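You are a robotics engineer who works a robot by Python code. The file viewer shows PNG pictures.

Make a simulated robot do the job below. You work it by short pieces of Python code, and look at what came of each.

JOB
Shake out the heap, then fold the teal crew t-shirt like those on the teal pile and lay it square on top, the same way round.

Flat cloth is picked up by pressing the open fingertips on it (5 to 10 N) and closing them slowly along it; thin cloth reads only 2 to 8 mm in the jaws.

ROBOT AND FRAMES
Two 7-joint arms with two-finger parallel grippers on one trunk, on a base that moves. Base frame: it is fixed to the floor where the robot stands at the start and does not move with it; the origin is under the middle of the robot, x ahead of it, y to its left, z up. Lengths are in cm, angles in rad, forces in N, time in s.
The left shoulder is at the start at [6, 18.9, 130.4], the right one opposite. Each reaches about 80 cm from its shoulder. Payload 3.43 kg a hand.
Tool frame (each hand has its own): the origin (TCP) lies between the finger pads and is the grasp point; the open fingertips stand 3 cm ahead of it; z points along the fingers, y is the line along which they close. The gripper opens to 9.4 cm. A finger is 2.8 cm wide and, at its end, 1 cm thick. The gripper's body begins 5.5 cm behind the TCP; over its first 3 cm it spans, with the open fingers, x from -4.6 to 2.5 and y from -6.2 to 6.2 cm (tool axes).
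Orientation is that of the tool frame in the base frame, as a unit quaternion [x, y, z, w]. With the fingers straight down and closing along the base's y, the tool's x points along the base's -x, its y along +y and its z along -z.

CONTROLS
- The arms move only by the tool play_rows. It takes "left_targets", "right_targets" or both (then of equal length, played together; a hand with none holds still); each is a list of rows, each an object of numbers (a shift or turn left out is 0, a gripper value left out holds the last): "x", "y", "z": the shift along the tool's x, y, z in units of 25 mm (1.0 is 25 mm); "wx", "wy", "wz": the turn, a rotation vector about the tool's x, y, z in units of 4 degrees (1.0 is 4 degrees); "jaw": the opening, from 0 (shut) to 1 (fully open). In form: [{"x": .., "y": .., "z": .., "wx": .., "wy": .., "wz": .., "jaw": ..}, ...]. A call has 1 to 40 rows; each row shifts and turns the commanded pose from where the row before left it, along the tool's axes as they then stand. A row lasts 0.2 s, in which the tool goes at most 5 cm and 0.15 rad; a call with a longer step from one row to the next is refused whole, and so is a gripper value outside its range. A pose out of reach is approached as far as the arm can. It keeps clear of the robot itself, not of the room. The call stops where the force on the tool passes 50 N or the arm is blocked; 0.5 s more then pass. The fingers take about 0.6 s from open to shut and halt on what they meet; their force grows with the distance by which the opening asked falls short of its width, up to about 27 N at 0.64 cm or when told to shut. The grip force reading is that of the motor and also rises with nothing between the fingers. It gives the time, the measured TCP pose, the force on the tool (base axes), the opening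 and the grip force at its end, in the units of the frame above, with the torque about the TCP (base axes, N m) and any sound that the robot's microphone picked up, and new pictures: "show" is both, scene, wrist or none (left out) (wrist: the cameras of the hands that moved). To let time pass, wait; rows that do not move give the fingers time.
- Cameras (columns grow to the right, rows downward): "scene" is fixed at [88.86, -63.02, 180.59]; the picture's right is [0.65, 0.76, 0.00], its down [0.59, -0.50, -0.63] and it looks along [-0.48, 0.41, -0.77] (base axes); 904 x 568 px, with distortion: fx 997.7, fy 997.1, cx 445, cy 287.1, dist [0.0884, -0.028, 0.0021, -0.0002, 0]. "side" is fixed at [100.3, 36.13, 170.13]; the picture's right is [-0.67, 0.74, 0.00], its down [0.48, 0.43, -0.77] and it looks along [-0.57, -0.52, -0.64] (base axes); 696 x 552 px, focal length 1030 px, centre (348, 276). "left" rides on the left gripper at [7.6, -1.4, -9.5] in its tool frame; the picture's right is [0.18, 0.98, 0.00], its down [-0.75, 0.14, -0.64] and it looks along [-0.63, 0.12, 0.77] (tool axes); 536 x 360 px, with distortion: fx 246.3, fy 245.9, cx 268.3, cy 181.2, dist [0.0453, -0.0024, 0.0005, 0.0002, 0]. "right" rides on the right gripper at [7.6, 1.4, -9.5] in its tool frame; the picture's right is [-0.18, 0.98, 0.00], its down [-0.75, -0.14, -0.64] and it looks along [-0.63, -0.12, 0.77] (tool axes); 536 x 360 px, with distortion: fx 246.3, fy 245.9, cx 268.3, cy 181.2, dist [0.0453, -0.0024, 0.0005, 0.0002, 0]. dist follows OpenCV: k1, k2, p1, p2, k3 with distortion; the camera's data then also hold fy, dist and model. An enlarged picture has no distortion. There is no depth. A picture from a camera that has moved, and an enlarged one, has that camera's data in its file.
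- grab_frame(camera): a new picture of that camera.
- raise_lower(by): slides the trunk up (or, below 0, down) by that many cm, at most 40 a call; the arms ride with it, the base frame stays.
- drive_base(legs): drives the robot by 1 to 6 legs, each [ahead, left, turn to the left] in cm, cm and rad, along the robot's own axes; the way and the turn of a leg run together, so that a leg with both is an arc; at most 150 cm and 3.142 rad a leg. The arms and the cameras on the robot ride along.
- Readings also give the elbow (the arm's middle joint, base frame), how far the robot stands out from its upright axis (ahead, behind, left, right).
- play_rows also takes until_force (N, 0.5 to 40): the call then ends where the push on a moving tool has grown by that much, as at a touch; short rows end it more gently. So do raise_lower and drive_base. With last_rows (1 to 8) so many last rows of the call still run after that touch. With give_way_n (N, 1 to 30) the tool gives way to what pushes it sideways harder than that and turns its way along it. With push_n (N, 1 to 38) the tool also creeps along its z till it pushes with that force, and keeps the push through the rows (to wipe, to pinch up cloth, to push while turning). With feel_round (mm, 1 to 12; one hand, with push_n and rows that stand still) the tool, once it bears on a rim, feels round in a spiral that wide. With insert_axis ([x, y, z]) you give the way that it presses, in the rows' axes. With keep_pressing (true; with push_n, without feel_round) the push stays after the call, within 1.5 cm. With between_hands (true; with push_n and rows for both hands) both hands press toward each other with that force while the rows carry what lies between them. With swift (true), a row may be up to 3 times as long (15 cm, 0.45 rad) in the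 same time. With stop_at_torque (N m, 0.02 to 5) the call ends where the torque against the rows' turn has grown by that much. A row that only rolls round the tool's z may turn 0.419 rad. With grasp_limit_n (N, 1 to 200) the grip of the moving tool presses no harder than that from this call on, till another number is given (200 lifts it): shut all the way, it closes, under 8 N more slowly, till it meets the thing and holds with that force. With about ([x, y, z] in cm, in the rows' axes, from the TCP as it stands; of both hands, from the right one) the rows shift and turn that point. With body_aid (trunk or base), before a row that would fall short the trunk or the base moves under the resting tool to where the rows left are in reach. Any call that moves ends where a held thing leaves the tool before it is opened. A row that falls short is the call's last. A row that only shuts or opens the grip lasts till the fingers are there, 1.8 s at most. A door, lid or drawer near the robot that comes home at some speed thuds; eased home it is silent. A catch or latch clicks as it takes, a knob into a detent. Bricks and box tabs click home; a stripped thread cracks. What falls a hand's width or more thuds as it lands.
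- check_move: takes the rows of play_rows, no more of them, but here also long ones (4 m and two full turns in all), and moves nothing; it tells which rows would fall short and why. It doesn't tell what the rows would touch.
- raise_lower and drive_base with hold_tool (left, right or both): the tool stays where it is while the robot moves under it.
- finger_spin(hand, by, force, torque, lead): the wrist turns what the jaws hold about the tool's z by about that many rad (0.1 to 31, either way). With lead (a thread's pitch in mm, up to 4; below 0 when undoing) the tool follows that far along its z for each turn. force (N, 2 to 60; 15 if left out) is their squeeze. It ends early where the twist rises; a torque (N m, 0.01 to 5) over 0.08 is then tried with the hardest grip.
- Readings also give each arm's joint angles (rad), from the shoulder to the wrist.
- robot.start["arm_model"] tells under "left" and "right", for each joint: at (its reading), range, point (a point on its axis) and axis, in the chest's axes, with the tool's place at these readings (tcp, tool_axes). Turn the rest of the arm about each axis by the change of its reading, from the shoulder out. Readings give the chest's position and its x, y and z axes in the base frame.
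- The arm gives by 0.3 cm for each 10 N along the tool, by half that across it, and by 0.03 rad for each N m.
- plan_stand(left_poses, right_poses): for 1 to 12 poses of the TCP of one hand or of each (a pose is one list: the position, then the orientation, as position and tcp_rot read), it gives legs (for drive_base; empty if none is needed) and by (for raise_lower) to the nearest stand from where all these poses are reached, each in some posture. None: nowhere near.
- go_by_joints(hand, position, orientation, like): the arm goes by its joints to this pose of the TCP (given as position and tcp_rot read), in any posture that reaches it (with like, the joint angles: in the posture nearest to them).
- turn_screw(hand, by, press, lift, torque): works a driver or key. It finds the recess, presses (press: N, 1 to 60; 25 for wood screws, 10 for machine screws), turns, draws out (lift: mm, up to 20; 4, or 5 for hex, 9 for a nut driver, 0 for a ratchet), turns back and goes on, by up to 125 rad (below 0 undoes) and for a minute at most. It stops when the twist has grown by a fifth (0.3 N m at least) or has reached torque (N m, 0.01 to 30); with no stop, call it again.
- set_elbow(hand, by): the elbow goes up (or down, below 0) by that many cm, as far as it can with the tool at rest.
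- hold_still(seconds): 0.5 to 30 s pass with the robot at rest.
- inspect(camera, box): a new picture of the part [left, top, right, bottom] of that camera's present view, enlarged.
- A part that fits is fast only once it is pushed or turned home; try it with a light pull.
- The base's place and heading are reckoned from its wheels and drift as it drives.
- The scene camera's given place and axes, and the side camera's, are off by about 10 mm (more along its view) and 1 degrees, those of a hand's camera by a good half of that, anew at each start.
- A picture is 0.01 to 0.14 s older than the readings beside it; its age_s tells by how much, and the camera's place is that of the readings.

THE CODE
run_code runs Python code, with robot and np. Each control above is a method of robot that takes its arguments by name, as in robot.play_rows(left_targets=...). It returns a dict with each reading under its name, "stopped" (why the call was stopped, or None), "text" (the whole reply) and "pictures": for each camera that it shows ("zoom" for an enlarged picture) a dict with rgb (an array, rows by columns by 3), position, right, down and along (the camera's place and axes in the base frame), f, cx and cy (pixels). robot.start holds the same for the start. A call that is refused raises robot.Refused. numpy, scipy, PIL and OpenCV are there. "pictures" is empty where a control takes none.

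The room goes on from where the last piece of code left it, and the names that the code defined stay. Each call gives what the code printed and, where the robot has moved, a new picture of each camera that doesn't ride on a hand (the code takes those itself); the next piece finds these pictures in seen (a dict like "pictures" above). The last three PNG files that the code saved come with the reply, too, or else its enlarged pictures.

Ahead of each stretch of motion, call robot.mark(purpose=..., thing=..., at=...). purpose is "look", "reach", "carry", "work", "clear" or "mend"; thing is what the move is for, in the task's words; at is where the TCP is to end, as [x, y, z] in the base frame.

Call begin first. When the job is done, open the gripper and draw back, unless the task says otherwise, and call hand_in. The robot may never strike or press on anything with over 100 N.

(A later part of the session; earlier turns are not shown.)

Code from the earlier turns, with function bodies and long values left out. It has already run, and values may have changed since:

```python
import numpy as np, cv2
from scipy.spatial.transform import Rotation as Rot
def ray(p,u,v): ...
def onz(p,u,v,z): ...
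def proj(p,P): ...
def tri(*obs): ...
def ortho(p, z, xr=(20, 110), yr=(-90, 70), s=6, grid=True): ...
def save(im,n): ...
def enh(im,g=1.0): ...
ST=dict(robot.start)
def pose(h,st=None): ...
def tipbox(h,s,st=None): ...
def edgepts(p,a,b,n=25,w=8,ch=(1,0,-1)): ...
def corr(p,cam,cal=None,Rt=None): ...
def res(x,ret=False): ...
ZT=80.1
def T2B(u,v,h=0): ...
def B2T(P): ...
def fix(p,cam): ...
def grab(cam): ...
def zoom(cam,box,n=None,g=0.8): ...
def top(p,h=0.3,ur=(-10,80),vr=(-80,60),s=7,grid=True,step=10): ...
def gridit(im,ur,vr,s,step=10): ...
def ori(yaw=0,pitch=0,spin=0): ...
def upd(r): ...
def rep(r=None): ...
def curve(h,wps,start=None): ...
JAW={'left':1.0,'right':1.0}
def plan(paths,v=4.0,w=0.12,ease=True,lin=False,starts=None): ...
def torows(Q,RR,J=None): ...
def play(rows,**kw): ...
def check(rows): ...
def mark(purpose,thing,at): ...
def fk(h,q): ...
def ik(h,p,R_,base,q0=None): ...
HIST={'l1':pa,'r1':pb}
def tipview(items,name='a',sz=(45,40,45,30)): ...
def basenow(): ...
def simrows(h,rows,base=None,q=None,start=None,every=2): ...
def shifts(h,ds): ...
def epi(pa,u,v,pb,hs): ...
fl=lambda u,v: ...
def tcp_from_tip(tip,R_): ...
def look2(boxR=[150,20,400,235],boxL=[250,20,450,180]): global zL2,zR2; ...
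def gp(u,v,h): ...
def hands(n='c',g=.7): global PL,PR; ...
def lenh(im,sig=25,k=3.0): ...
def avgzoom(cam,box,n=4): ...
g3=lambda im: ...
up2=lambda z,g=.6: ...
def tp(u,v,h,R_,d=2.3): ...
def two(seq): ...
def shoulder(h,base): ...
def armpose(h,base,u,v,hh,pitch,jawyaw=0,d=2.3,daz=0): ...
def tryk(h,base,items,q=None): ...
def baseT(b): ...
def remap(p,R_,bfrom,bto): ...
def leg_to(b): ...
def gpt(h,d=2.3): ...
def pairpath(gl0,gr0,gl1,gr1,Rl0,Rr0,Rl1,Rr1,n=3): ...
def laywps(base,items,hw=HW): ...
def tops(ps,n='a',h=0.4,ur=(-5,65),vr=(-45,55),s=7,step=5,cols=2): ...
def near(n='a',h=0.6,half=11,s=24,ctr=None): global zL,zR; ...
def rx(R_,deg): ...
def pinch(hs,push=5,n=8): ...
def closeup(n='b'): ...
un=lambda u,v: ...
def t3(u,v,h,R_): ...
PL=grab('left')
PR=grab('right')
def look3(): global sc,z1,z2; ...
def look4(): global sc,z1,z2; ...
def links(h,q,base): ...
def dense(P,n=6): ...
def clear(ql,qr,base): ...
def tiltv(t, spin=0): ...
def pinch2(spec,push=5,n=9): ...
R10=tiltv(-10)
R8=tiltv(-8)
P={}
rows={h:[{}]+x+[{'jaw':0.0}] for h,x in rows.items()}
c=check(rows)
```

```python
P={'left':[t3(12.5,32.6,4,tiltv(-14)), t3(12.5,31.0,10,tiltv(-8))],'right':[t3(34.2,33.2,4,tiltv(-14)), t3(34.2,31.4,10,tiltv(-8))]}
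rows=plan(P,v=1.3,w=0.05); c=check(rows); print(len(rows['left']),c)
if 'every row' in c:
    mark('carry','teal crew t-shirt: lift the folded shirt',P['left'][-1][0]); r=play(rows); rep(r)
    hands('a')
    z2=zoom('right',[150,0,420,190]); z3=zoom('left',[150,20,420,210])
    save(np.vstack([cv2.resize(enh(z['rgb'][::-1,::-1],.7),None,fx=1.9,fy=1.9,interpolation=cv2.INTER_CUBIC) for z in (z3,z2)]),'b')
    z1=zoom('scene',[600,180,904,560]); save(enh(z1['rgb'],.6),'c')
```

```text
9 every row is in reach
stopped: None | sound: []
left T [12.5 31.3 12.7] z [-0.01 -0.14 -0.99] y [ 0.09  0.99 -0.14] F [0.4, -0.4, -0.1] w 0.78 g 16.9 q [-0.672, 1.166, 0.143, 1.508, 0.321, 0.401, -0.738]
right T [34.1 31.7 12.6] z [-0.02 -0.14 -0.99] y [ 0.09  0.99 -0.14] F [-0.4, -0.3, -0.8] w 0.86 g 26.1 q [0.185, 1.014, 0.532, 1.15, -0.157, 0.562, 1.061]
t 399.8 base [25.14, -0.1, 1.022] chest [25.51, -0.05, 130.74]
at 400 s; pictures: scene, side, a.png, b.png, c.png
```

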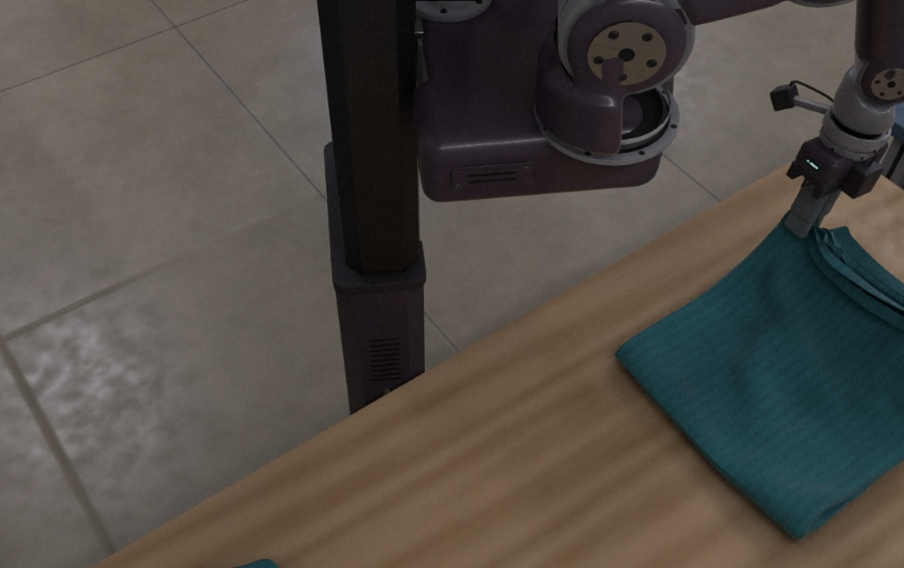

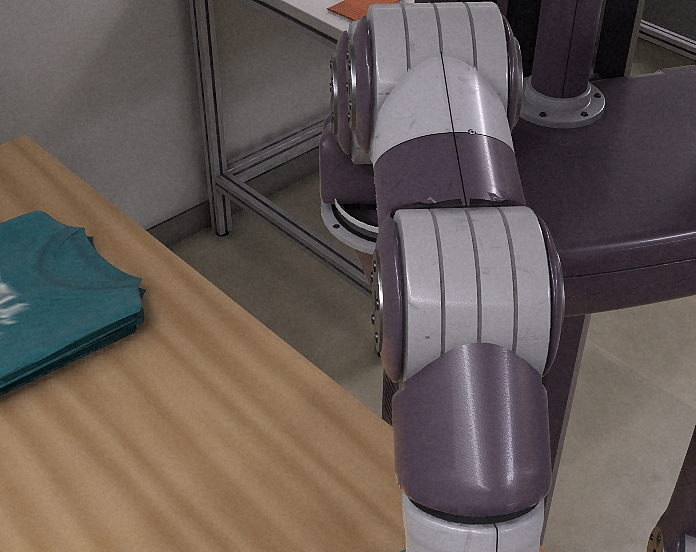

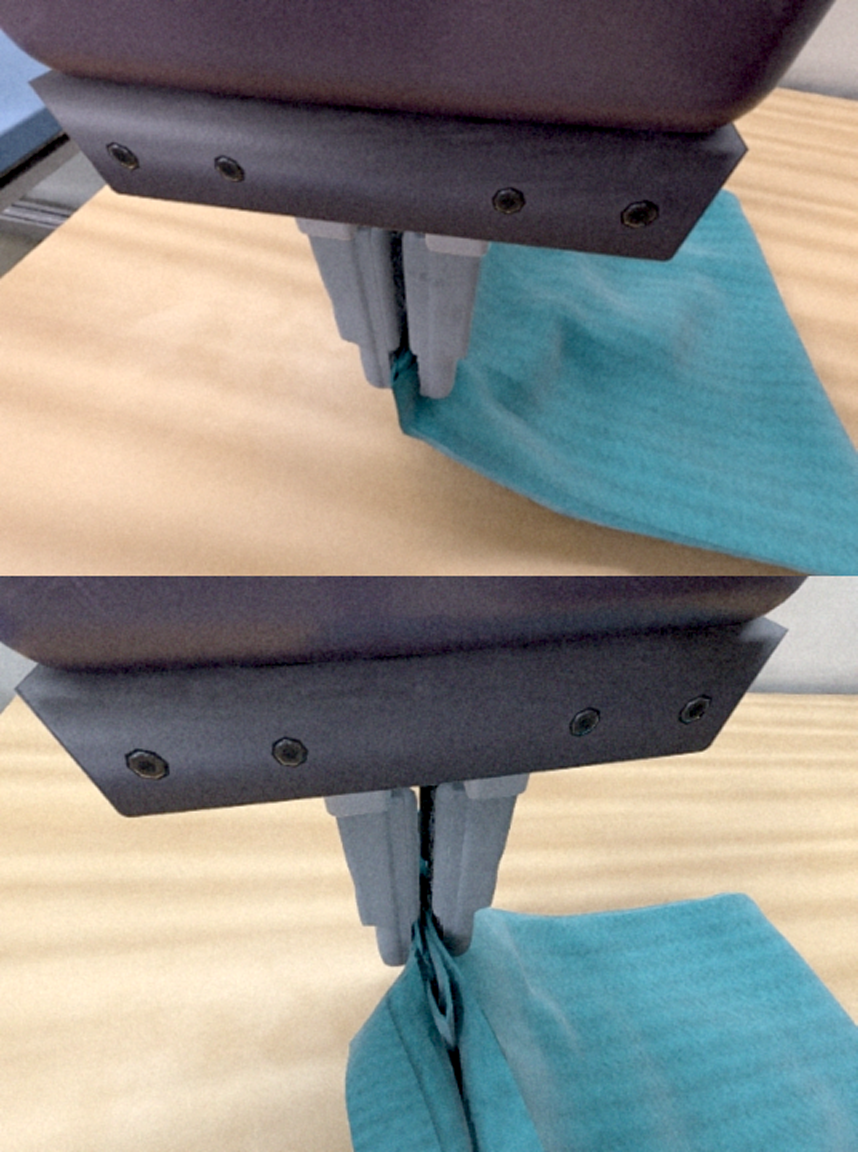

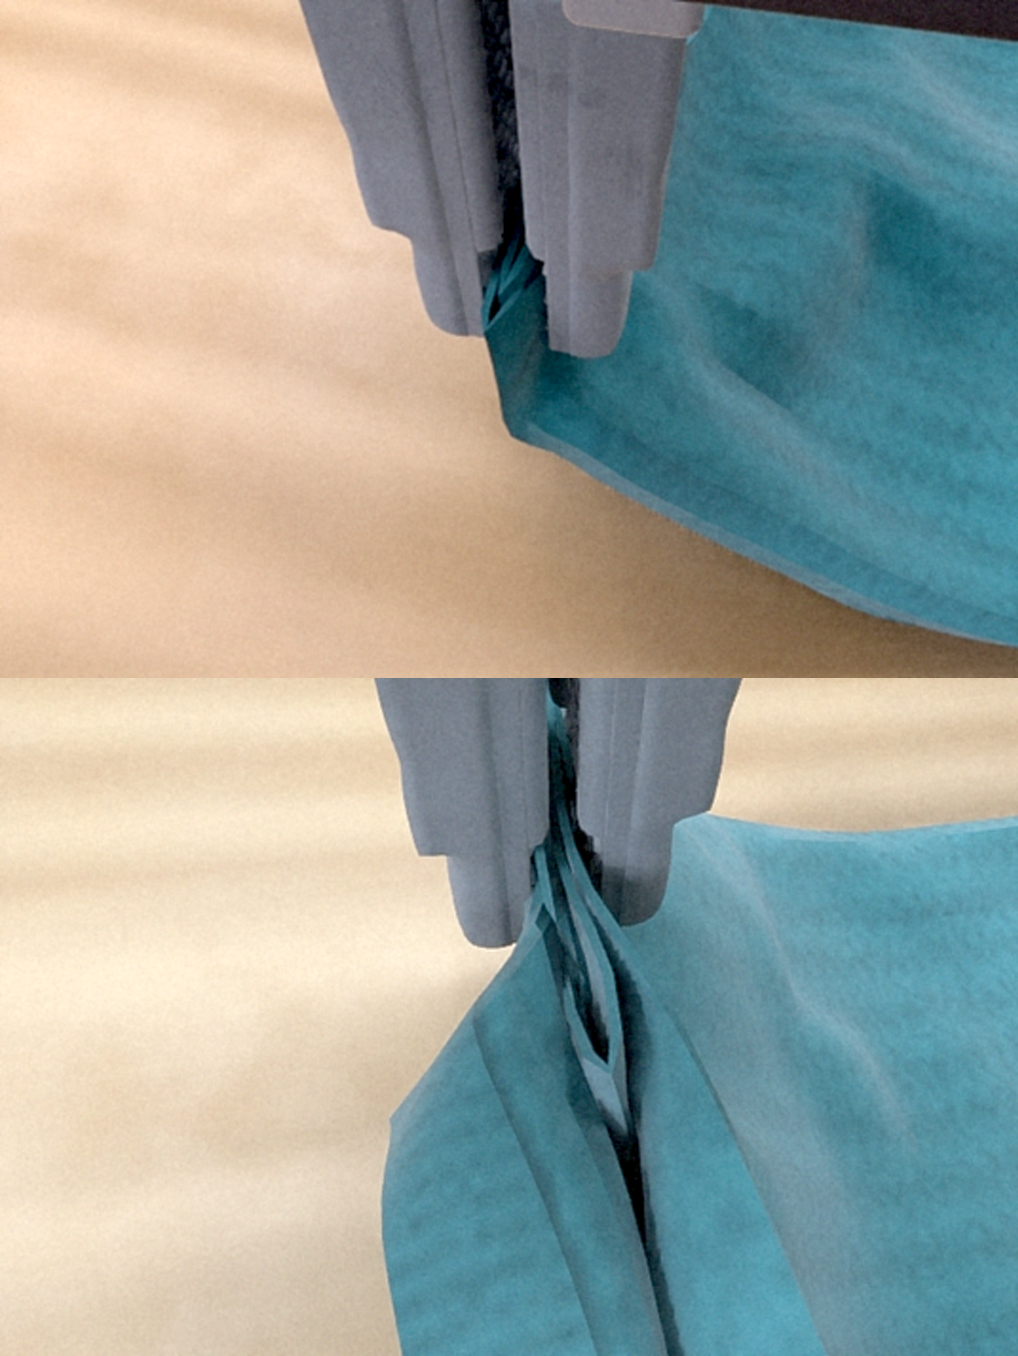

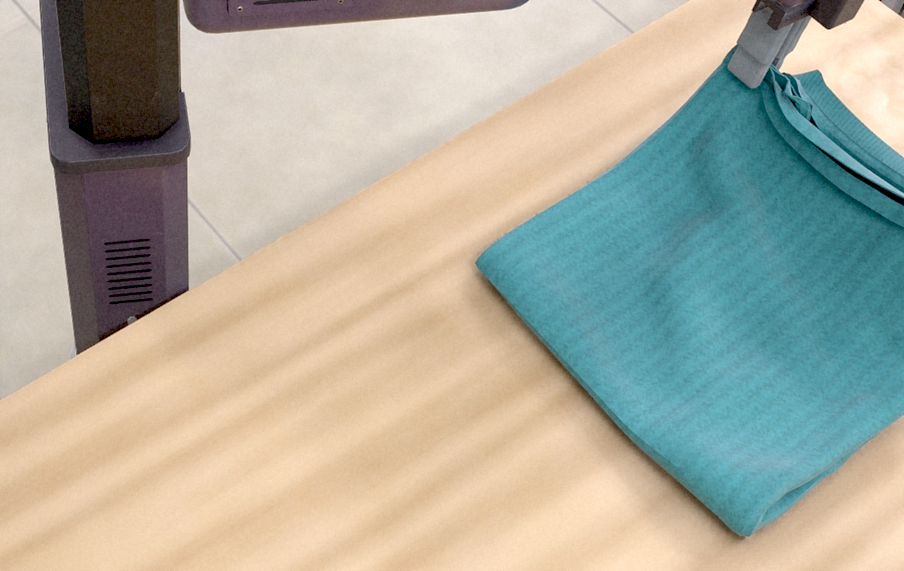

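```python
def fw(t,yaw=0): return ori(yaw,t,-90)
print((fw(0)*(Rot.from_euler('z',-np.pi/2)*tiltv(0)).inv()).magnitude(), ZT)
VC=-56.6; HW=10.8
path=[(30,38,15),(46,37,25),(45,32,25),(35,22,30),(25,13,38),(17,7,45),(13.5,4,45),(13.5,4,20),(13.5,4,0)]
for ub in (-15,-22,-28):
  for cz in (130.75,):
    base=(ub,VC,0,cz); print('base',base)
    ql=np.array(ST['left_joint angles']); qr=np.array(ST['right_joint angles'])
    for u,h,t in path:
        ql,el=ik('left',*t3(u,VC+HW,h,fw(t)),base,ql); qr,er=ik('right',*t3(u,VC-HW,h,fw(t)),base,qr)
        print(u,h,t,ql.round(2),round(el,1),qr.round(2),round(er,1),round(clear(ql,qr,base),1))
```

```text
0.0 80.1
base (-15, -56.6, 0, 130.75)
30 38 15 [-0.24  0.34  0.02  2.09 -0.15  0.44 -1.2 ] 0.0 [-0.24  0.08  0.5   1.8  -0.12  0.51  1.91] 0.0 21.6
46 37 25 [-0.18  0.72 -0.05  1.6  -0.18  0.45 -1.25] 0.0 [-0.17  0.51  0.37  1.34 -0.15  0.49  1.86] 0.0 21.6
45 32 25 [-0.18  0.76  0.01  1.65 -0.26  0.3  -1.16] 0.0 [-0.18  0.55  0.45  1.37 -0.21  0.36  1.93] 0.0 21.6
35 22 30 [-0.25  0.75  0.22  2.02  0.34 -0.37 -1.68] 0.0 [-0.24  0.55  0.57  1.8   0.39 -0.32  1.41] 0.0 21.6
25 13 38 [-0.39  0.94  0.56  2.05  0.28 -1.05 -1.39] 0.0 [-0.39  0.7   0.93  1.81  0.29 -0.94  1.71] 0.0 16.8
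17 7 45 [-0.71  1.24  0.76  1.87  0.49 -1.4  -1.11] 0.0 [-0.7   1.    1.14  1.61  0.49 -1.29  1.96] 0.0 4.5
13.5 4 45 [-0.94  1.37  0.78  1.77  0.62 -1.37 -0.95] 0.0 [-0.93  1.14  1.17  1.5   0.63 -1.27  2.11] 0.0 1.3
13.5 4 20 [-0.51  1.15  0.64  1.95  0.21 -0.92 -1.22] 0.0 [-0.5   0.92  1.01  1.7   0.23 -0.81  1.89] 0.0 11.2
13.5 4 0 [-0.35  1.11  0.47  1.91  0.   -0.35 -1.22] 0.0 [-0.34  0.91  0.82  1.68 -0.   -0.26  1.91] 0.0 17.9
base (-22, -56.6, 0, 130.75)
30 38 15 [-0.2   0.53 -0.02  1.81 -0.1   0.57 -1.29] 0.0 [-0.2   0.29  0.44  1.53 -0.09  0.62  1.83] 0.0 21.6
46 37 25 [-0.16  0.97 -0.13  1.21 -0.11  0.66 -1.35] 0.0 [-0.15  0.81  0.23  0.98 -0.1   0.7   1.78] 0.0 21.6
45 32 25 [-0.16  0.99 -0.08  1.29 -0.14  0.51 -1.31] 0.0 [-0.15  0.82  0.3   1.04 -0.12  0.56  1.82] 0.0 21.6
35 22 30 [-0.2   0.36  1.2   0.95 -0.73  0.15 -0.67] 0.0 [-0.2   0.32  1.3   0.85 -0.58  0.18  2.32] 0.0 21.6
25 13 38 [-0.3   0.3   1.63  0.99 -2.71  0.45  1.41] 0.0 [-0.24  0.29  1.63  0.77 -1.2   0.09  2.97] 5.0 21.5
17 7 45 [-0.46  0.62  1.63  1.05 -2.74  0.93  1.66] 0.1 [-0.28  0.45  1.63  0.77 -1.16  0.07  2.97] 10.9 21.3
13.5 4 45 [-0.57  0.75  1.63  0.98 -2.65  0.93  1.7 ] 1.1 [-0.31  0.57  1.63  0.71 -1.12  0.07  2.97] 12.3 20.1
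13.5 4 20 [-0.36  0.59  1.48  1.13 -2.83  0.4   1.62] 0.0 [-0.3   0.51  1.63  0.82 -1.11  0.05  2.97] 3.8 21.3
13.5 4 0 [-0.27  0.89  0.86  1.4  -2.83  0.    1.53] 0.0 [-0.26  0.59  1.51  0.8   0.    0.24  1.83] 0.0 21.6
base (-28, -56.6, 0, 130.75)
30 38 15 [-0.18  0.71 -0.08  1.54 -0.07  0.7  -1.35] 0.0 [-0.17  0.5   0.36  1.27 -0.06  0.75  1.78] 0.0 21.6
46 37 25 [-0.14  1.29 -0.22  0.69 -0.07  0.93 -1.4 ] 0.5 [-0.14  1.29 -0.21  0.69 -0.07  0.93  1.73] 0.5 21.7
45 32 25 [-0.14  1.29 -0.16  0.77 -0.08  0.81 -1.38] 0.0 [-0.14  1.29 -0.16  0.78 -0.08  0.81  1.75] 0.0 21.6
35 22 30 [-0.18  0.77  0.59  1.15 -0.65  0.15 -0.77] 0.0 [-0.17  0.74  0.65  1.1  -0.58  0.16  2.3 ] 0.0 21.6
25 13 38 [-0.25  0.44  1.63  0.64 -2.51  0.26  1.15] 0.0 [-0.22  0.46  1.63  0.48 -1.22  0.11  2.97] 2.7 21.5
17 7 45 [-0.35  0.64  1.63  0.83 -2.78  0.75  1.55] 0.0 [-0.25  0.6   1.63  0.5  -1.2   0.09  2.97] 8.6 21.4
13.5 4 45 [-0.41  0.78  1.63  0.81 -2.76  0.85  1.61] 0.0 [-0.27  0.7   1.63  0.45 -1.17  0.08  2.97] 10.0 21.3
13.5 4 20 [-0.29  0.68  1.38  0.98 -2.73  0.25  1.44] 0.0 [-0.27  0.6   1.63  0.62 -1.15  0.08  2.97] 1.6 21.5
13.5 4 0 [-0.22  1.45 -0.21  1.86 -2.83 -0.03  1.48] 0.2 [-0.22  0.76  1.36  0.61  0.    0.41  1.79] 0.0 21.6
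at 400 s; pictures: none, as the robot has not moved
```

```python
path=[(30,38,25),(45.5,37,35),(44.5,32,30),(35,22,15),(25,13,8),(17,7,3),(14,4,0),(10,4,-8),(5,8,-8)]
for ub,cz in ((-27,130.75),(-30,130.75),(-27,125),(-30,125),(-27,120)):
    base=(ub,VC,0,cz); print('base',base)
    ql=np.array(ST['left_joint angles']); qr=np.array(ST['right_joint angles'])
    for u,h,t in path:
        ql,el=ik('left',*t3(u,VC+HW,h,fw(t)),base,ql); qr,er=ik('right',*t3(u,VC-HW,h,fw(t)),base,qr)
        print(u,h,t,ql.round(2),round(el,1),qr.round(2),round(er,1),round(clear(ql,qr,base),1))
print(ST['trunk travel left (down, up)'])
```

```text
base (-27, -56.6, 0, 130.75)
30 38 25 [-0.2   0.58 -0.01  1.77 -0.22  0.39 -1.19] 0.0 [-0.19  0.32  0.51  1.44 -0.18  0.45  1.91] 0.0 21.6
45.5 37 35 [-0.15  1.03 -0.13  1.15 -0.19  0.48 -1.28] 0.0 [-0.15  0.86  0.26  0.9  -0.17  0.52  1.84] 0.0 21.6
44.5 32 30 [-0.15  1.12 -0.11  1.11 -0.15  0.52 -1.31] 0.0 [-0.15  0.96  0.25  0.86 -0.14  0.56  1.82] 0.0 21.6
35 22 15 [-0.16  1.1  -0.01  1.3  -0.09  0.49 -1.33] 0.0 [-0.16  0.92  0.38  1.04 -0.08  0.54  1.79] 0.0 21.6
25 13 8 [-0.19  1.09  0.15  1.52 -0.11  0.25 -1.28] 0.0 [-0.18  0.89  0.57  1.22 -0.08  0.32  1.83] 0.0 21.6
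17 7 3 [-0.22  1.13  0.27  1.6  -0.13  0.09 -1.22] 0.0 [-0.21  0.93  0.69  1.3  -0.06  0.17  1.84] 0.0 21.6
14 4 0 [-0.23  1.2   0.29  1.59 -0.01  0.06 -1.34] 0.0 [-0.22  1.    0.71  1.28  0.01  0.15  1.79] 0.0 21.6
10 4 -8 [-0.23  1.19  0.33  1.59  0.18  0.18 -1.51] 0.0 [-0.23  0.99  0.72  1.3   0.13  0.26  1.68] 0.0 21.6
5 8 -8 [-0.27  0.88  0.62  1.68  0.39  0.1  -1.69] 0.0 [-0.27  0.75  0.87  1.51  0.24  0.16  1.6 ] 0.0 21.5
base (-30, -56.6, 0, 130.75)
30 38 25 [-0.18  0.67 -0.04  1.64 -0.18  0.45 -1.24] 0.0 [-0.18  0.43  0.45  1.32 -0.15  0.51  1.87] 0.0 21.6
45.5 37 35 [-0.14  1.19 -0.18  0.89 -0.14  0.63 -1.34] 0.0 [-0.14  1.07  0.12  0.7  -0.13  0.66  1.79] 0.0 21.6
44.5 32 30 [-0.14  1.29 -0.17  0.83 -0.11  0.68 -1.36] 0.0 [-0.14  1.17  0.1   0.64 -0.11  0.71  1.77] 0.0 21.6
35 22 15 [-0.15  1.2  -0.04  1.11 -0.07  0.61 -1.37] 0.0 [-0.15  1.07  0.27  0.89 -0.06  0.65  1.76] 0.0 21.6
25 13 8 [-0.18  1.15  0.13  1.37 -0.07  0.36 -1.33] 0.0 [-0.17  0.99  0.48  1.12 -0.06  0.41  1.79] 0.0 21.6
17 7 3 [-0.2   1.17  0.24  1.48 -0.06  0.19 -1.31] 0.0 [-0.2   1.01  0.6   1.22 -0.04  0.26  1.8 ] 0.0 21.6
14 4 0 [-0.21  1.23  0.27  1.47 -0.    0.17 -1.36] 0.0 [-0.21  1.07  0.63  1.21  0.    0.24  1.77] 0.0 21.6
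10 4 -8 [-0.22  1.23  0.28  1.49  0.11  0.28 -1.46] 0.0 [-0.21  1.07  0.63  1.24  0.09  0.35  1.7 ] 0.0 21.6
5 8 -8 [-0.25  1.01  0.39  1.73  0.23  0.15 -1.55] 0.0 [-0.24  0.83  0.74  1.48  0.15  0.23  1.66] 0.0 21.6
base (-27, -56.6, 0, 125)
30 38 25 [-0.2   0.51 -0.07  1.73 -0.16  0.55 -1.26] 0.0 [-0.19  0.28  0.41  1.43 -0.14  0.6   1.86] 0.0 21.6
45.5 37 35 [-0.15  0.99 -0.17  1.1  -0.15  0.63 -1.32] 0.0 [-0.15  0.83  0.18  0.88 -0.14  0.66  1.8 ] 0.0 21.6
44.5 32 30 [-0.15  1.05 -0.15  1.08 -0.13  0.64 -1.34] 0.0 [-0.15  0.9   0.19  0.86 -0.12  0.67  1.79] 0.0 21.6
35 22 15 [-0.16  0.98 -0.03  1.34 -0.08  0.59 -1.35] 0.0 [-0.16  0.82  0.34  1.09 -0.07  0.63  1.78] 0.0 21.6
25 13 8 [-0.19  0.94  0.14  1.6  -0.08  0.33 -1.31] 0.0 [-0.18  0.74  0.54  1.33 -0.06  0.39  1.81] 0.0 21.6
17 7 3 [-0.22  0.96  0.26  1.73 -0.08  0.15 -1.27] 0.0 [-0.21  0.75  0.67  1.44 -0.04  0.23  1.83] 0.0 21.6
14 4 0 [-0.23  1.02  0.29  1.73 -0.    0.11 -1.34] 0.0 [-0.22  0.81  0.71  1.44  0.01  0.19  1.79] 0.0 21.6
10 4 -8 [-0.23  1.01  0.31  1.74  0.15  0.22 -1.48] 0.0 [-0.23  0.8   0.71  1.46  0.11  0.3   1.69] 0.0 21.6
5 8 -8 [-0.27  0.79  0.43  1.93  0.29  0.13 -1.59] 0.0 [-0.27  0.58  0.79  1.69  0.18  0.22  1.66] 0.0 21.6
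base (-30, -56.6, 0, 125)
30 38 25 [-0.18  0.61 -0.1   1.59 -0.14  0.61 -1.29] 0.0 [-0.18  0.39  0.37  1.3  -0.12  0.66  1.83] 0.0 21.6
45.5 37 35 [-0.14  1.16 -0.21  0.8  -0.12  0.79 -1.37] 0.0 [-0.14  1.05  0.04  0.64 -0.11  0.81  1.76] 0.0 21.6
44.5 32 30 [-0.14  1.23 -0.19  0.78 -0.1   0.81 -1.38] 0.0 [-0.14  1.13  0.04  0.62 -0.09  0.83  1.75] 0.0 21.6
35 22 15 [-0.15  1.09 -0.04  1.13 -0.06  0.7  -1.38] 0.0 [-0.15  0.96  0.25  0.94 -0.06  0.74  1.76] 0.0 21.6
25 13 8 [-0.18  0.99  0.14  1.44 -0.06  0.43 -1.34] 0.0 [-0.17  0.84  0.46  1.22 -0.05  0.48  1.79] 0.0 21.6
17 7 3 [-0.2   0.99  0.26  1.59 -0.04  0.25 -1.33] 0.0 [-0.2   0.83  0.6   1.35 -0.03  0.31  1.8 ] 0.0 21.6
14 4 0 [-0.21  1.04  0.3   1.59 -0.    0.21 -1.36] 0.0 [-0.21  0.88  0.63  1.36  0.    0.28  1.77] 0.0 21.6
10 4 -8 [-0.22  1.04  0.3   1.62  0.09  0.32 -1.45] 0.0 [-0.21  0.88  0.63  1.38  0.08  0.39  1.7 ] 0.0 21.6
5 8 -8 [-0.25  0.84  0.37  1.86  0.16  0.22 -1.48] 0.0 [-0.24  0.65  0.71  1.63  0.12  0.29  1.69] 0.0 21.6
base (-27, -56.6, 0, 120)
30 38 25 [-0.2   0.48 -0.13  1.66 -0.13  0.7  -1.29] 0.0 [-0.19  0.26  0.33  1.38 -0.12  0.75  1.83] 0.0 21.6
45.5 37 35 [-0.15  0.97 -0.21  1.   -0.13  0.78 -1.36] 0.0 [-0.15  0.83  0.1   0.81 -0.12  0.8   1.78] 0.0 21.6
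44.5 32 30 [-0.15  1.01 -0.18  1.02 -0.11  0.78 -1.36] 0.0 [-0.15  0.87  0.13  0.82 -0.1   0.8   1.77] 0.0 21.6
35 22 15 [-0.16  0.9  -0.05  1.34 -0.07  0.69 -1.36] 0.0 [-0.16  0.74  0.3   1.11 -0.06  0.73  1.77] 0.0 21.6
25 13 8 [-0.19  0.82  0.12  1.65 -0.07  0.42 -1.32] 0.0 [-0.18  0.63  0.51  1.39 -0.05  0.48  1.8 ] 0.0 21.6
17 7 3 [-0.22  0.82  0.25  1.8  -0.05  0.23 -1.3 ] 0.0 [-0.21  0.61  0.65  1.54 -0.03  0.3   1.82] 0.0 21.6
14 4 0 [-0.23  0.86  0.29  1.82 -0.    0.17 -1.34] 0.0 [-0.22  0.65  0.69  1.54  0.    0.25  1.79] 0.0 21.6
10 4 -8 [-0.23  0.86  0.3   1.84  0.11  0.29 -1.45] 0.0 [-0.23  0.65  0.69  1.57  0.09  0.37  1.71] 0.0 21.6
5 8 -8 [-0.27  0.66  0.34  2.06  0.18  0.21 -1.47] 0.0 [-0.27  0.43  0.74  1.8   0.13  0.3   1.71] 0.0 21.6
[-88.0, 11.0]
at 400 s; pictures: none, as the robot has not moved
```

```python
print(ST['stands out']); print(robot.start['text'][:1500])
sdc=grab('side'); scc=grab('scene')
z=zoom('side',[170,0,420,380]); save(enh(z['rgb'],.6),'a')
ZF=0
for nm,(x,y) in {'leg foot':(224,233),'lower bar end':(340,272),'2nd leg foot':(383,357)}.items():
    print(nm,B2T(onz(sdc,x,y,0)).round(1))
print(list(HIST.keys()))
```

```text
[54.0, 25.0, 28.0, 33.0]
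time: 0.0
left_position: [35.36, -0.53, 116.56]
left_tcp_rot: [0.002, 1.0, -0.003, 0.003]
left_force: [0.0, 0.0, 0.0]
left_wrist_torque: [0.0, 0.0, 0.0]
left_gripper_width: 9.4
left_grasp_force: 0.1
left_joint angles: [-0.583, 0.281, 0.309, 1.922, 0.005, 0.623, 0.574]
left_elbow: [19.41, 9.99, 156.9]
right_position: [30.49, -28.15, 115.15]
right_tcp_rot: [-0.003, 1.0, 0.001, 0.003]
right_force: [0.0, 0.0, 0.0]
right_wrist_torque: [0.0, 0.0, 0.0]
right_gripper_width: 9.4
right_grasp_force: 0.2
right_joint angles: [0.363, 0.115, 0.326, 2.279, 0.007, 0.415, -0.375]
right_elbow: [17.0, -23.09, 159.01]
trunk travel left (down, up): [-87.6, 11.4]
robot x, y, heading: [0.34, -0.35, 0.001]
stands out: [40.0, 23.0, 28.0, 35.0]
chest position: [0.13, -0.11, 130.37]
chest axes: [[1.0, 0.0, -0.001], [0.0, 1.0, 0.0008], [0.001, -0.0008, 1.0]]
leg foot [ -67.3 -137.8  -80.1]
lower bar end [ -79.4 -104.8  -80.1]
2nd leg foot [-65.9 -75.1 -80.1]
['l1', 'r1', 'l2', 'pile1', 'l3', 'zR_sh', 'zL_sh', 'flat45', 'flat', 'pile2', 'strip']
at 400 s; pictures: a.png
```

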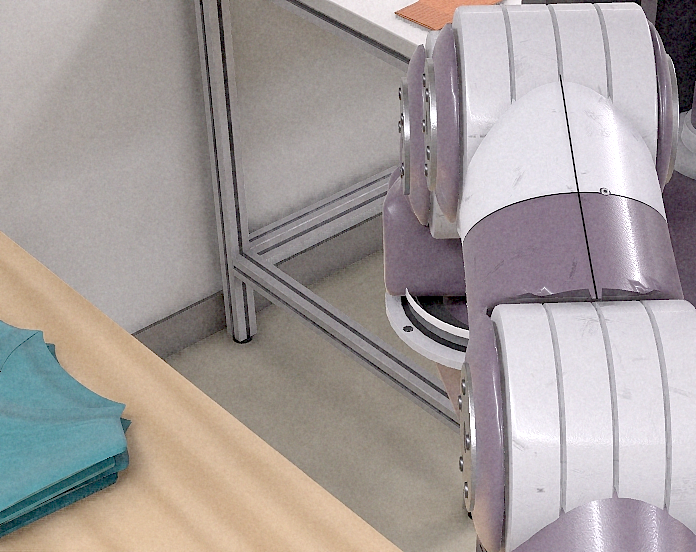

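```python
HW=10.85
def pair(u,v,h,yaw,t,hw=None):
    hw=hw or HW; a=np.radians(yaw); d=np.array([-np.sin(a),np.cos(a)])*hw
    return t3(u+d[0],v+d[1],h,fw(t,yaw)), t3(u-d[0],v-d[1],h,fw(t,yaw))
def pairs(lst):
    w=[pair(*x) for x in lst]; return {'left':[a for a,b in w],'right':[b for a,b in w]}
hd=basenow()[2]
P=pairs([(23.3,30.5,20,89,0),(23,32,30,81,10),(22.5,34.5,36,71,17),(22,36,38.5,hd,20)])
rows=plan(P,v=2.2,w=0.07); c=check(rows); print(len(rows['left']),c)
ql,_=simrows('left',rows['left'],every=4); qr,_=simrows('right',rows['right'],every=4); print(clear(ql,qr,basenow()))
```

```text
17 every row is in reach
0 [12. 31. 13.] [-0.68  1.15  0.14  1.52  0.3   0.4  -0.71] 0.0
4 [12. 31. 21.] [-0.74  0.92  0.12  1.71  0.05  0.41 -0.44] 0.0
8 [12. 32. 30.] [-0.77  0.71  0.08  1.82 -0.21  0.49 -0.26] 0.0
12 [12. 36. 37.] [-0.73  0.55  0.03  1.87 -0.38  0.56 -0.34] 0.0
16 [12. 40. 41.] [-0.65  0.49 -0.01  1.88 -0.41  0.54 -0.59] 0.0
0 [34. 32. 13.] [ 0.19  0.99  0.54  1.17 -0.14  0.55  1.04] 0.0
4 [34. 30. 21.] [ 0.24  0.68  0.59  1.41 -0.03  0.48  0.91] 0.0
8 [34. 30. 30.] [0.29 0.4  0.59 1.6  0.15 0.47 0.81] 0.0
12 [33. 30. 37.] [0.29 0.16 0.57 1.74 0.26 0.46 0.87] 0.0
16 [31. 30. 41.] [0.24 0.02 0.53 1.86 0.21 0.4  1.15] 0.0
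21.43515366153131
at 400 s; pictures: scene, side
```

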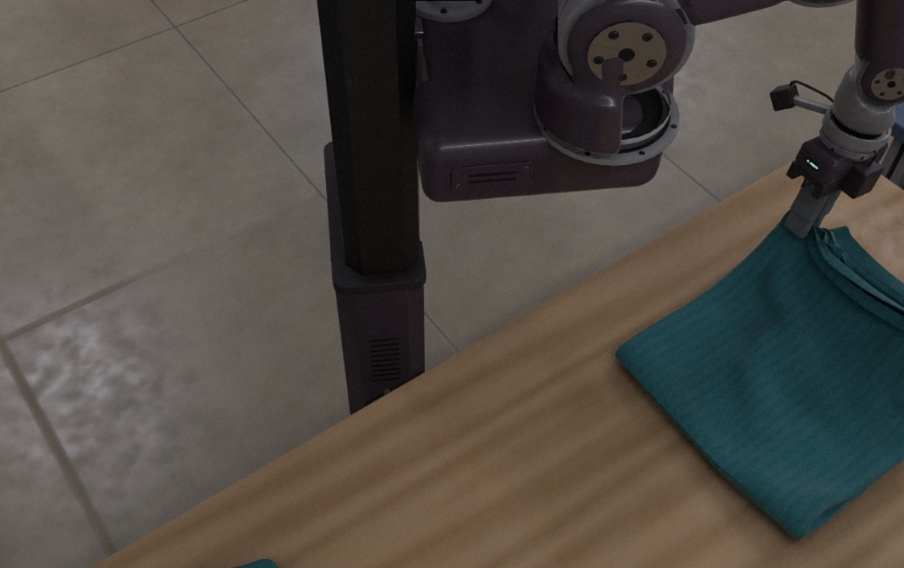

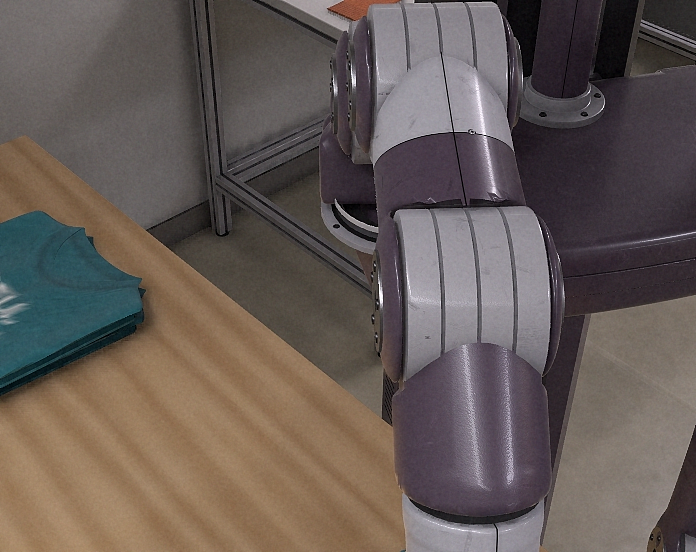

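```python
mark('carry','teal crew t-shirt: lift the folded shirt',P['left'][-1][0]); r=play(rows); rep(r)
hands('a')
z1=zoom('scene',[650,0,904,400]); save(enh(z1['rgb'],.6),'c')
```

```text
stopped: None | sound: []
left T [11.9 39.9 41.3] z [ 0.18  0.29 -0.94] y [0.49 0.8  0.34] F [0.2, 0.0, -0.7] w 0.78 g 16.2 q [-0.642, 0.466, 0.023, 1.862, -0.405, 0.546, -0.599]
right T [31.1 30.3 41.3] z [ 0.18  0.29 -0.94] y [0.49 0.8  0.34] F [-0.3, -0.1, -0.9] w 0.82 g 26.1 q [0.223, 0.014, 0.529, 1.862, 0.185, 0.4, 1.185]
t 403.9 base [25.14, -0.1, 1.022] chest [25.41, -0.11, 130.73]
at 405 s; pictures: scene, side, a.png, c.png
```

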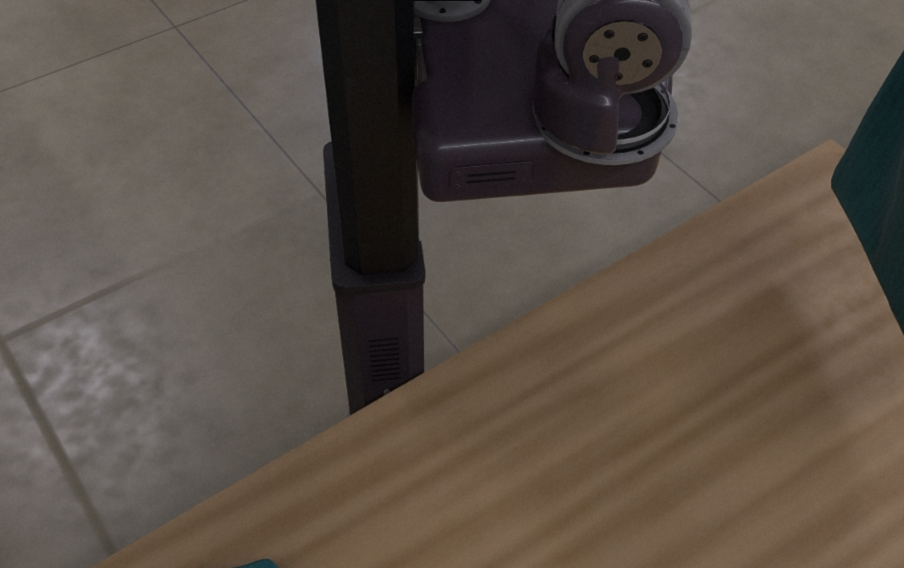

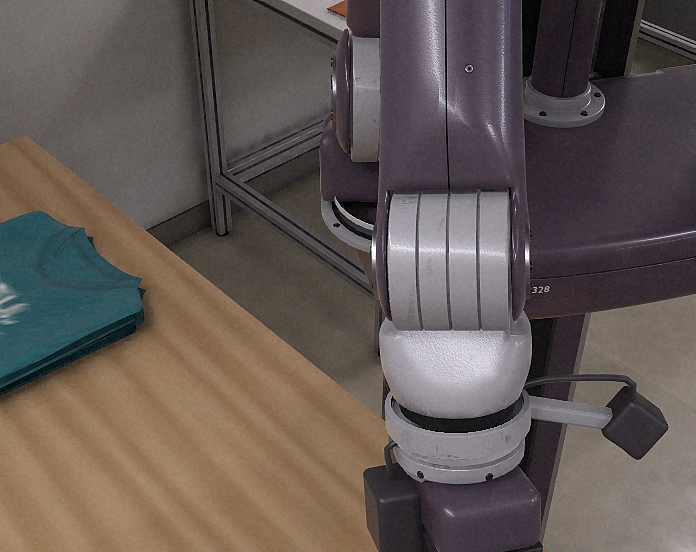

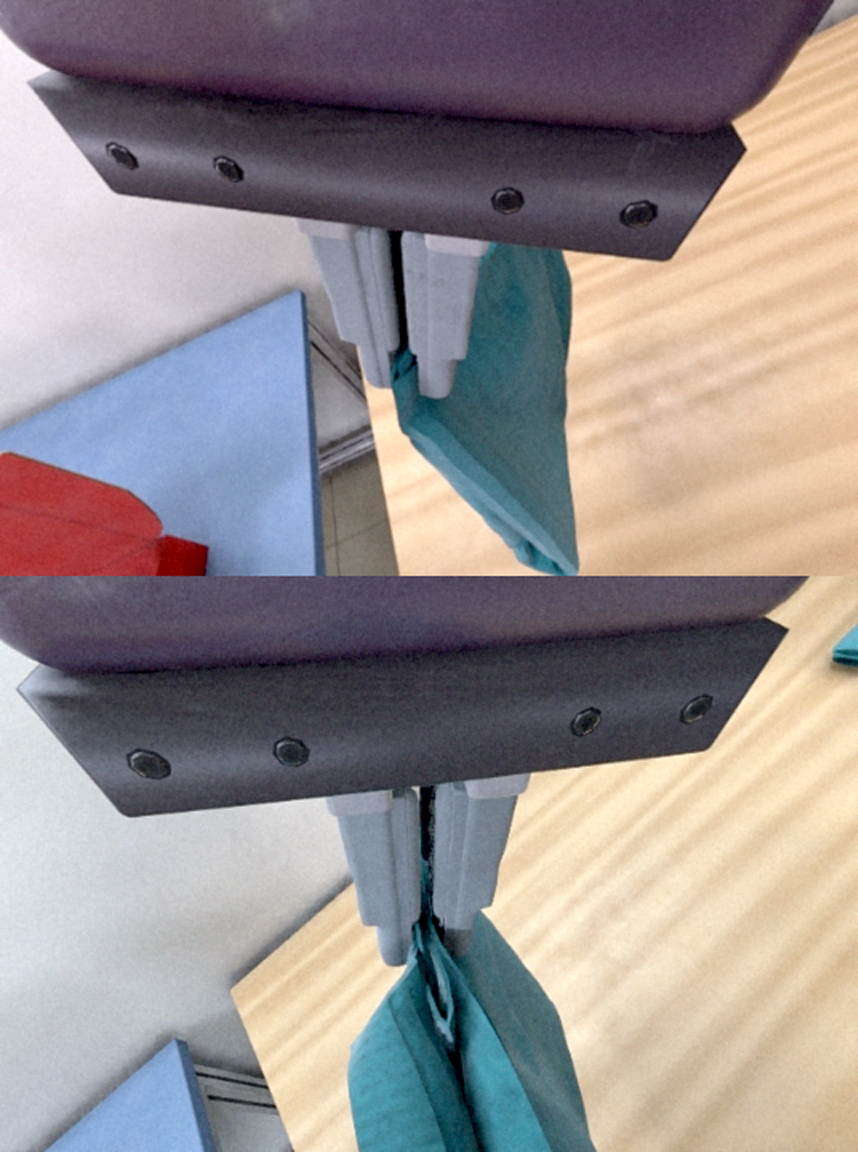

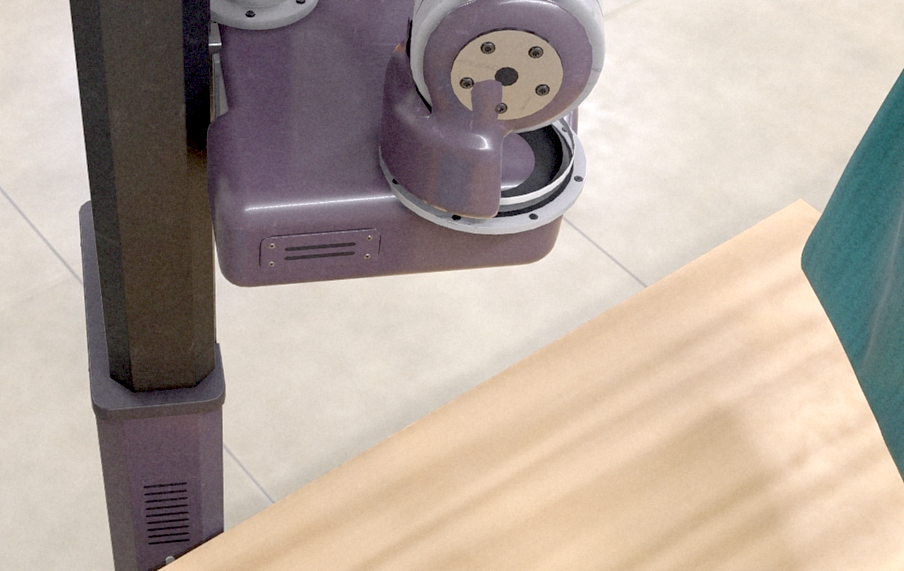

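```python
scc=grab('scene')
X,e=tri((scc,832,185),(PL,535-578/1.6,359-570/1.6)); print(B2T(X).round(1),e)
for hh in (6,8,10,12): print(hh,B2T(onz(scc,832,185,ZT+hh)).round(1),B2T(onz(PL,535-578/1.6,359-570/1.6,ZT+hh)).round(1))
tb=(-28,-51,0); lg=leg_to(tb); print(lg)
pe,_=remap(*pose('left'),basenow(),tb+(130.7,)); print(B2T(pe))
```

```text
[10.  39.7  7.6] [0.47, 0.47]
6 [ 9.6 41.6  6. ] [ 9.9 39.4  6. ]
8 [10.6 39.6  8. ] [ 9.6 39.4  8. ]
10 [11.6 37.6 10. ] [ 9.3 39.4 10. ]
12 [12.6 35.6 12. ] [ 8.9 39.4 12. ]
[-43.637835371397756, -38.84356125675948, -1.113]
[ 16.408 -55.787  41.31 ]
at 407 s; pictures: none, as the robot has not moved
```

```python
mark('carry','teal crew t-shirt: to the teal pile',pe); r=upd(robot.drive_base(legs=[lg])); rep(r); print(basenow())
hands('a')
```

```text
stopped: None | sound: ['cut short: leg 1']
left T [ 16.3 -56.9  41.3] z [ 0.34 -0.03 -0.94] y [ 0.94 -0.09  0.34] F [0.4, -0.5, -0.6] w 0.78 g 15.7 q [-0.642, 0.464, 0.024, 1.868, -0.414, 0.538, -0.597]
right T [ 16.2 -78.5  41.3] z [ 0.34 -0.04 -0.94] y [ 0.93 -0.09  0.34] F [-0.6, -0.2, -0.6] w 0.82 g 26.0 q [0.227, 0.016, 0.529, 1.861, 0.188, 0.398, 1.183]
t 411.0 base [4.57, -52.97, -0.093] chest [4.42, -52.82, 130.72]
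(np.float64(-28.14829957472694), np.float64(-52.199784571236776), np.float64(-0.11459155902616475), 130.72)
at 412 s; pictures: scene, side, a.png
```

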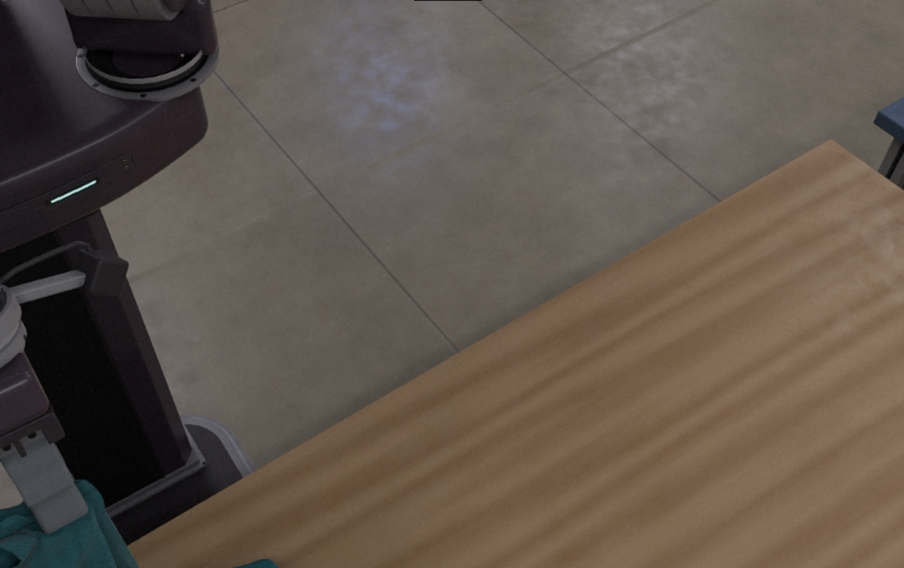

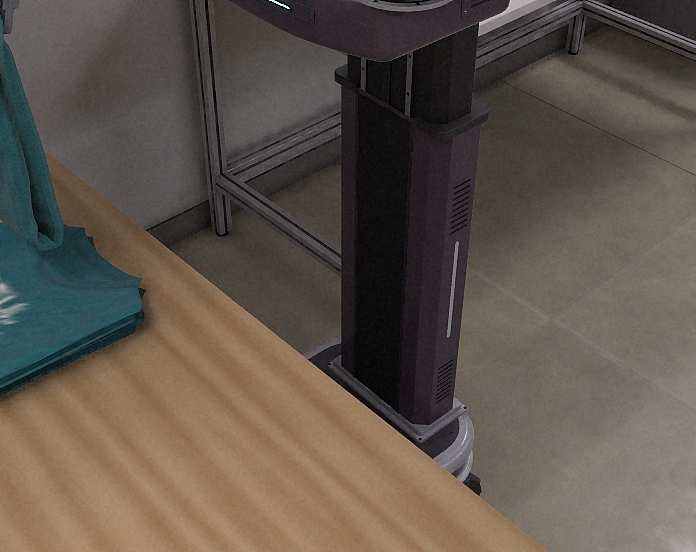

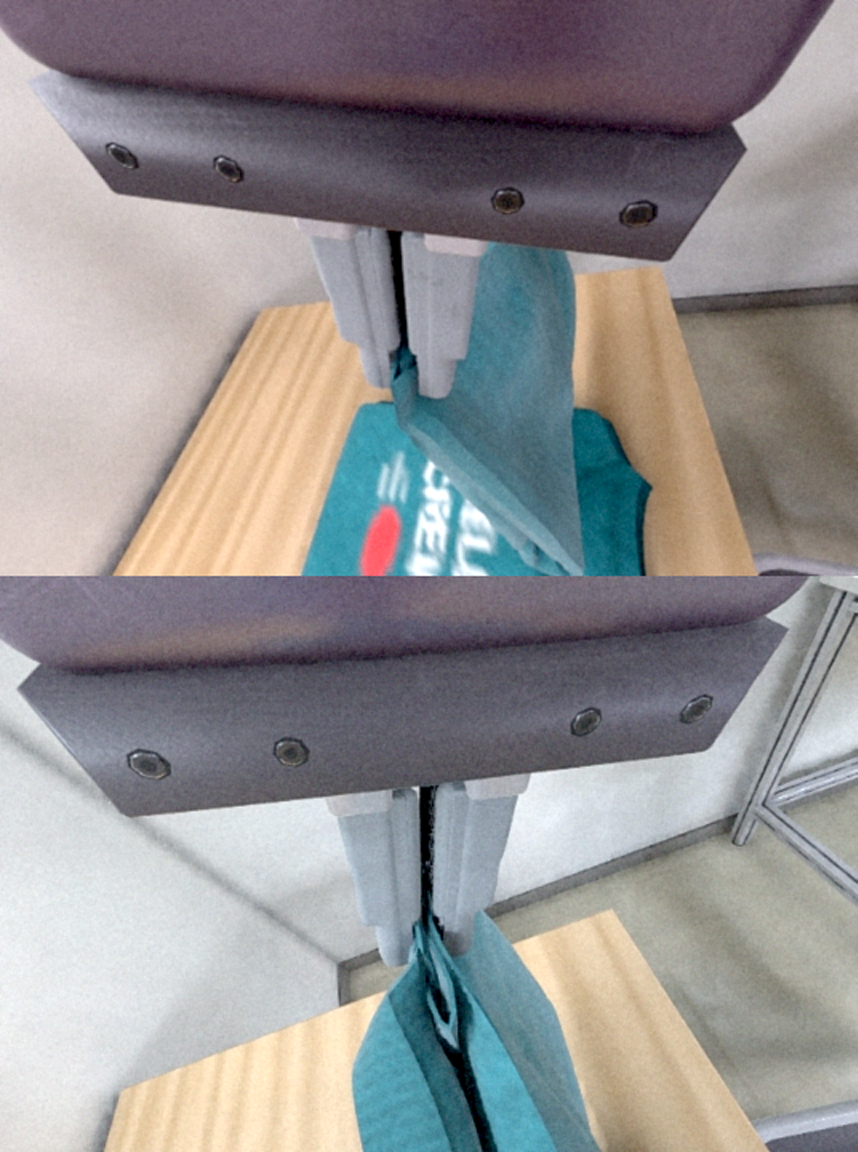

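```python
print(r['text'][:400]); print([ (k,r[k]) for k in r if 'cut' in k or 'sound' in k or 'taken' in k])
scc=grab('scene'); sdc=grab('side')
zl=zoom('left',[90,0,400,200]); HIST['pile3']=dict(L=PL,R=PR,zl=zl,scc=scc,sdc=sdc)
ur=(-5,55); vr=(-100,-35); s=11
ims=[gridit(enh(top(p,h,ur,vr,s,False),.7),ur,vr,s,5) for p,h in ((PL,2.5),(sdc,2.5),(PL,0),(PR,0))]
save(np.vstack([np.hstack(ims[:2]),np.hstack(ims[2:])]),'a')
tipview([('scene','left',1),('side','left',-1)],'b')
print(type(HIST['pile2']), HIST['pile2'].keys() if isinstance(HIST['pile2'],dict) else len(HIST['pile2']))
```

```text
time: 411.0
left_position: [48.23, -61.54, 121.37]
left_tcp_rot: [0.728, 0.663, 0.117, 0.129]
left_force: [0.4, -0.5, -0.6]
left_wrist_torque: [0.02, 0.07, 0.06]
left_gripper_width: 0.78
left_grasp_force: 15.7
left_joint angles: [-0.642, 0.464, 0.024, 1.868, -0.414, 0.538, -0.597]
left_elbow: [25.11, -46.32, 157.39]
right_position: [46.2, -83.03, 121.37]
right_tcp_rot: [0.729, 0.662, 0.116, 0.13]

[('cut short', 'leg 1')]
scene left 1 [[274.0, 389.0], [608.0, 205.0], [641.0, 273.0], [303.0, 461.0]] 8199
Traceback (most recent call last):
  File "code169", line 7, in <module>
    tipview([('scene','left',1),('side','left',-1)],'b')
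    ~~~~~~~^^^^^^^^^^^^^^^^^^^^^^^^^^^^^^^^^^^^^^^^^^^^^
  File "code15", line 6, in tipview
    z=zoom(cam,[c[0]-sz[0],c[1]-sz[1],c[0]+sz[2],c[1]+sz[3]])
  File "code8", line 9, in zoom
    z=robot.inspect(camera=cam,box=[int(b) for b in box])['pictures']['zoom']
      ~~~~~~~~~~~~~^^^^^^^^^^^^^^^^^^^^^^^^^^^^^^^^^^^^^^
Refused: -53 is not a number from 0 to 696
at 412 s; pictures: a.png
```

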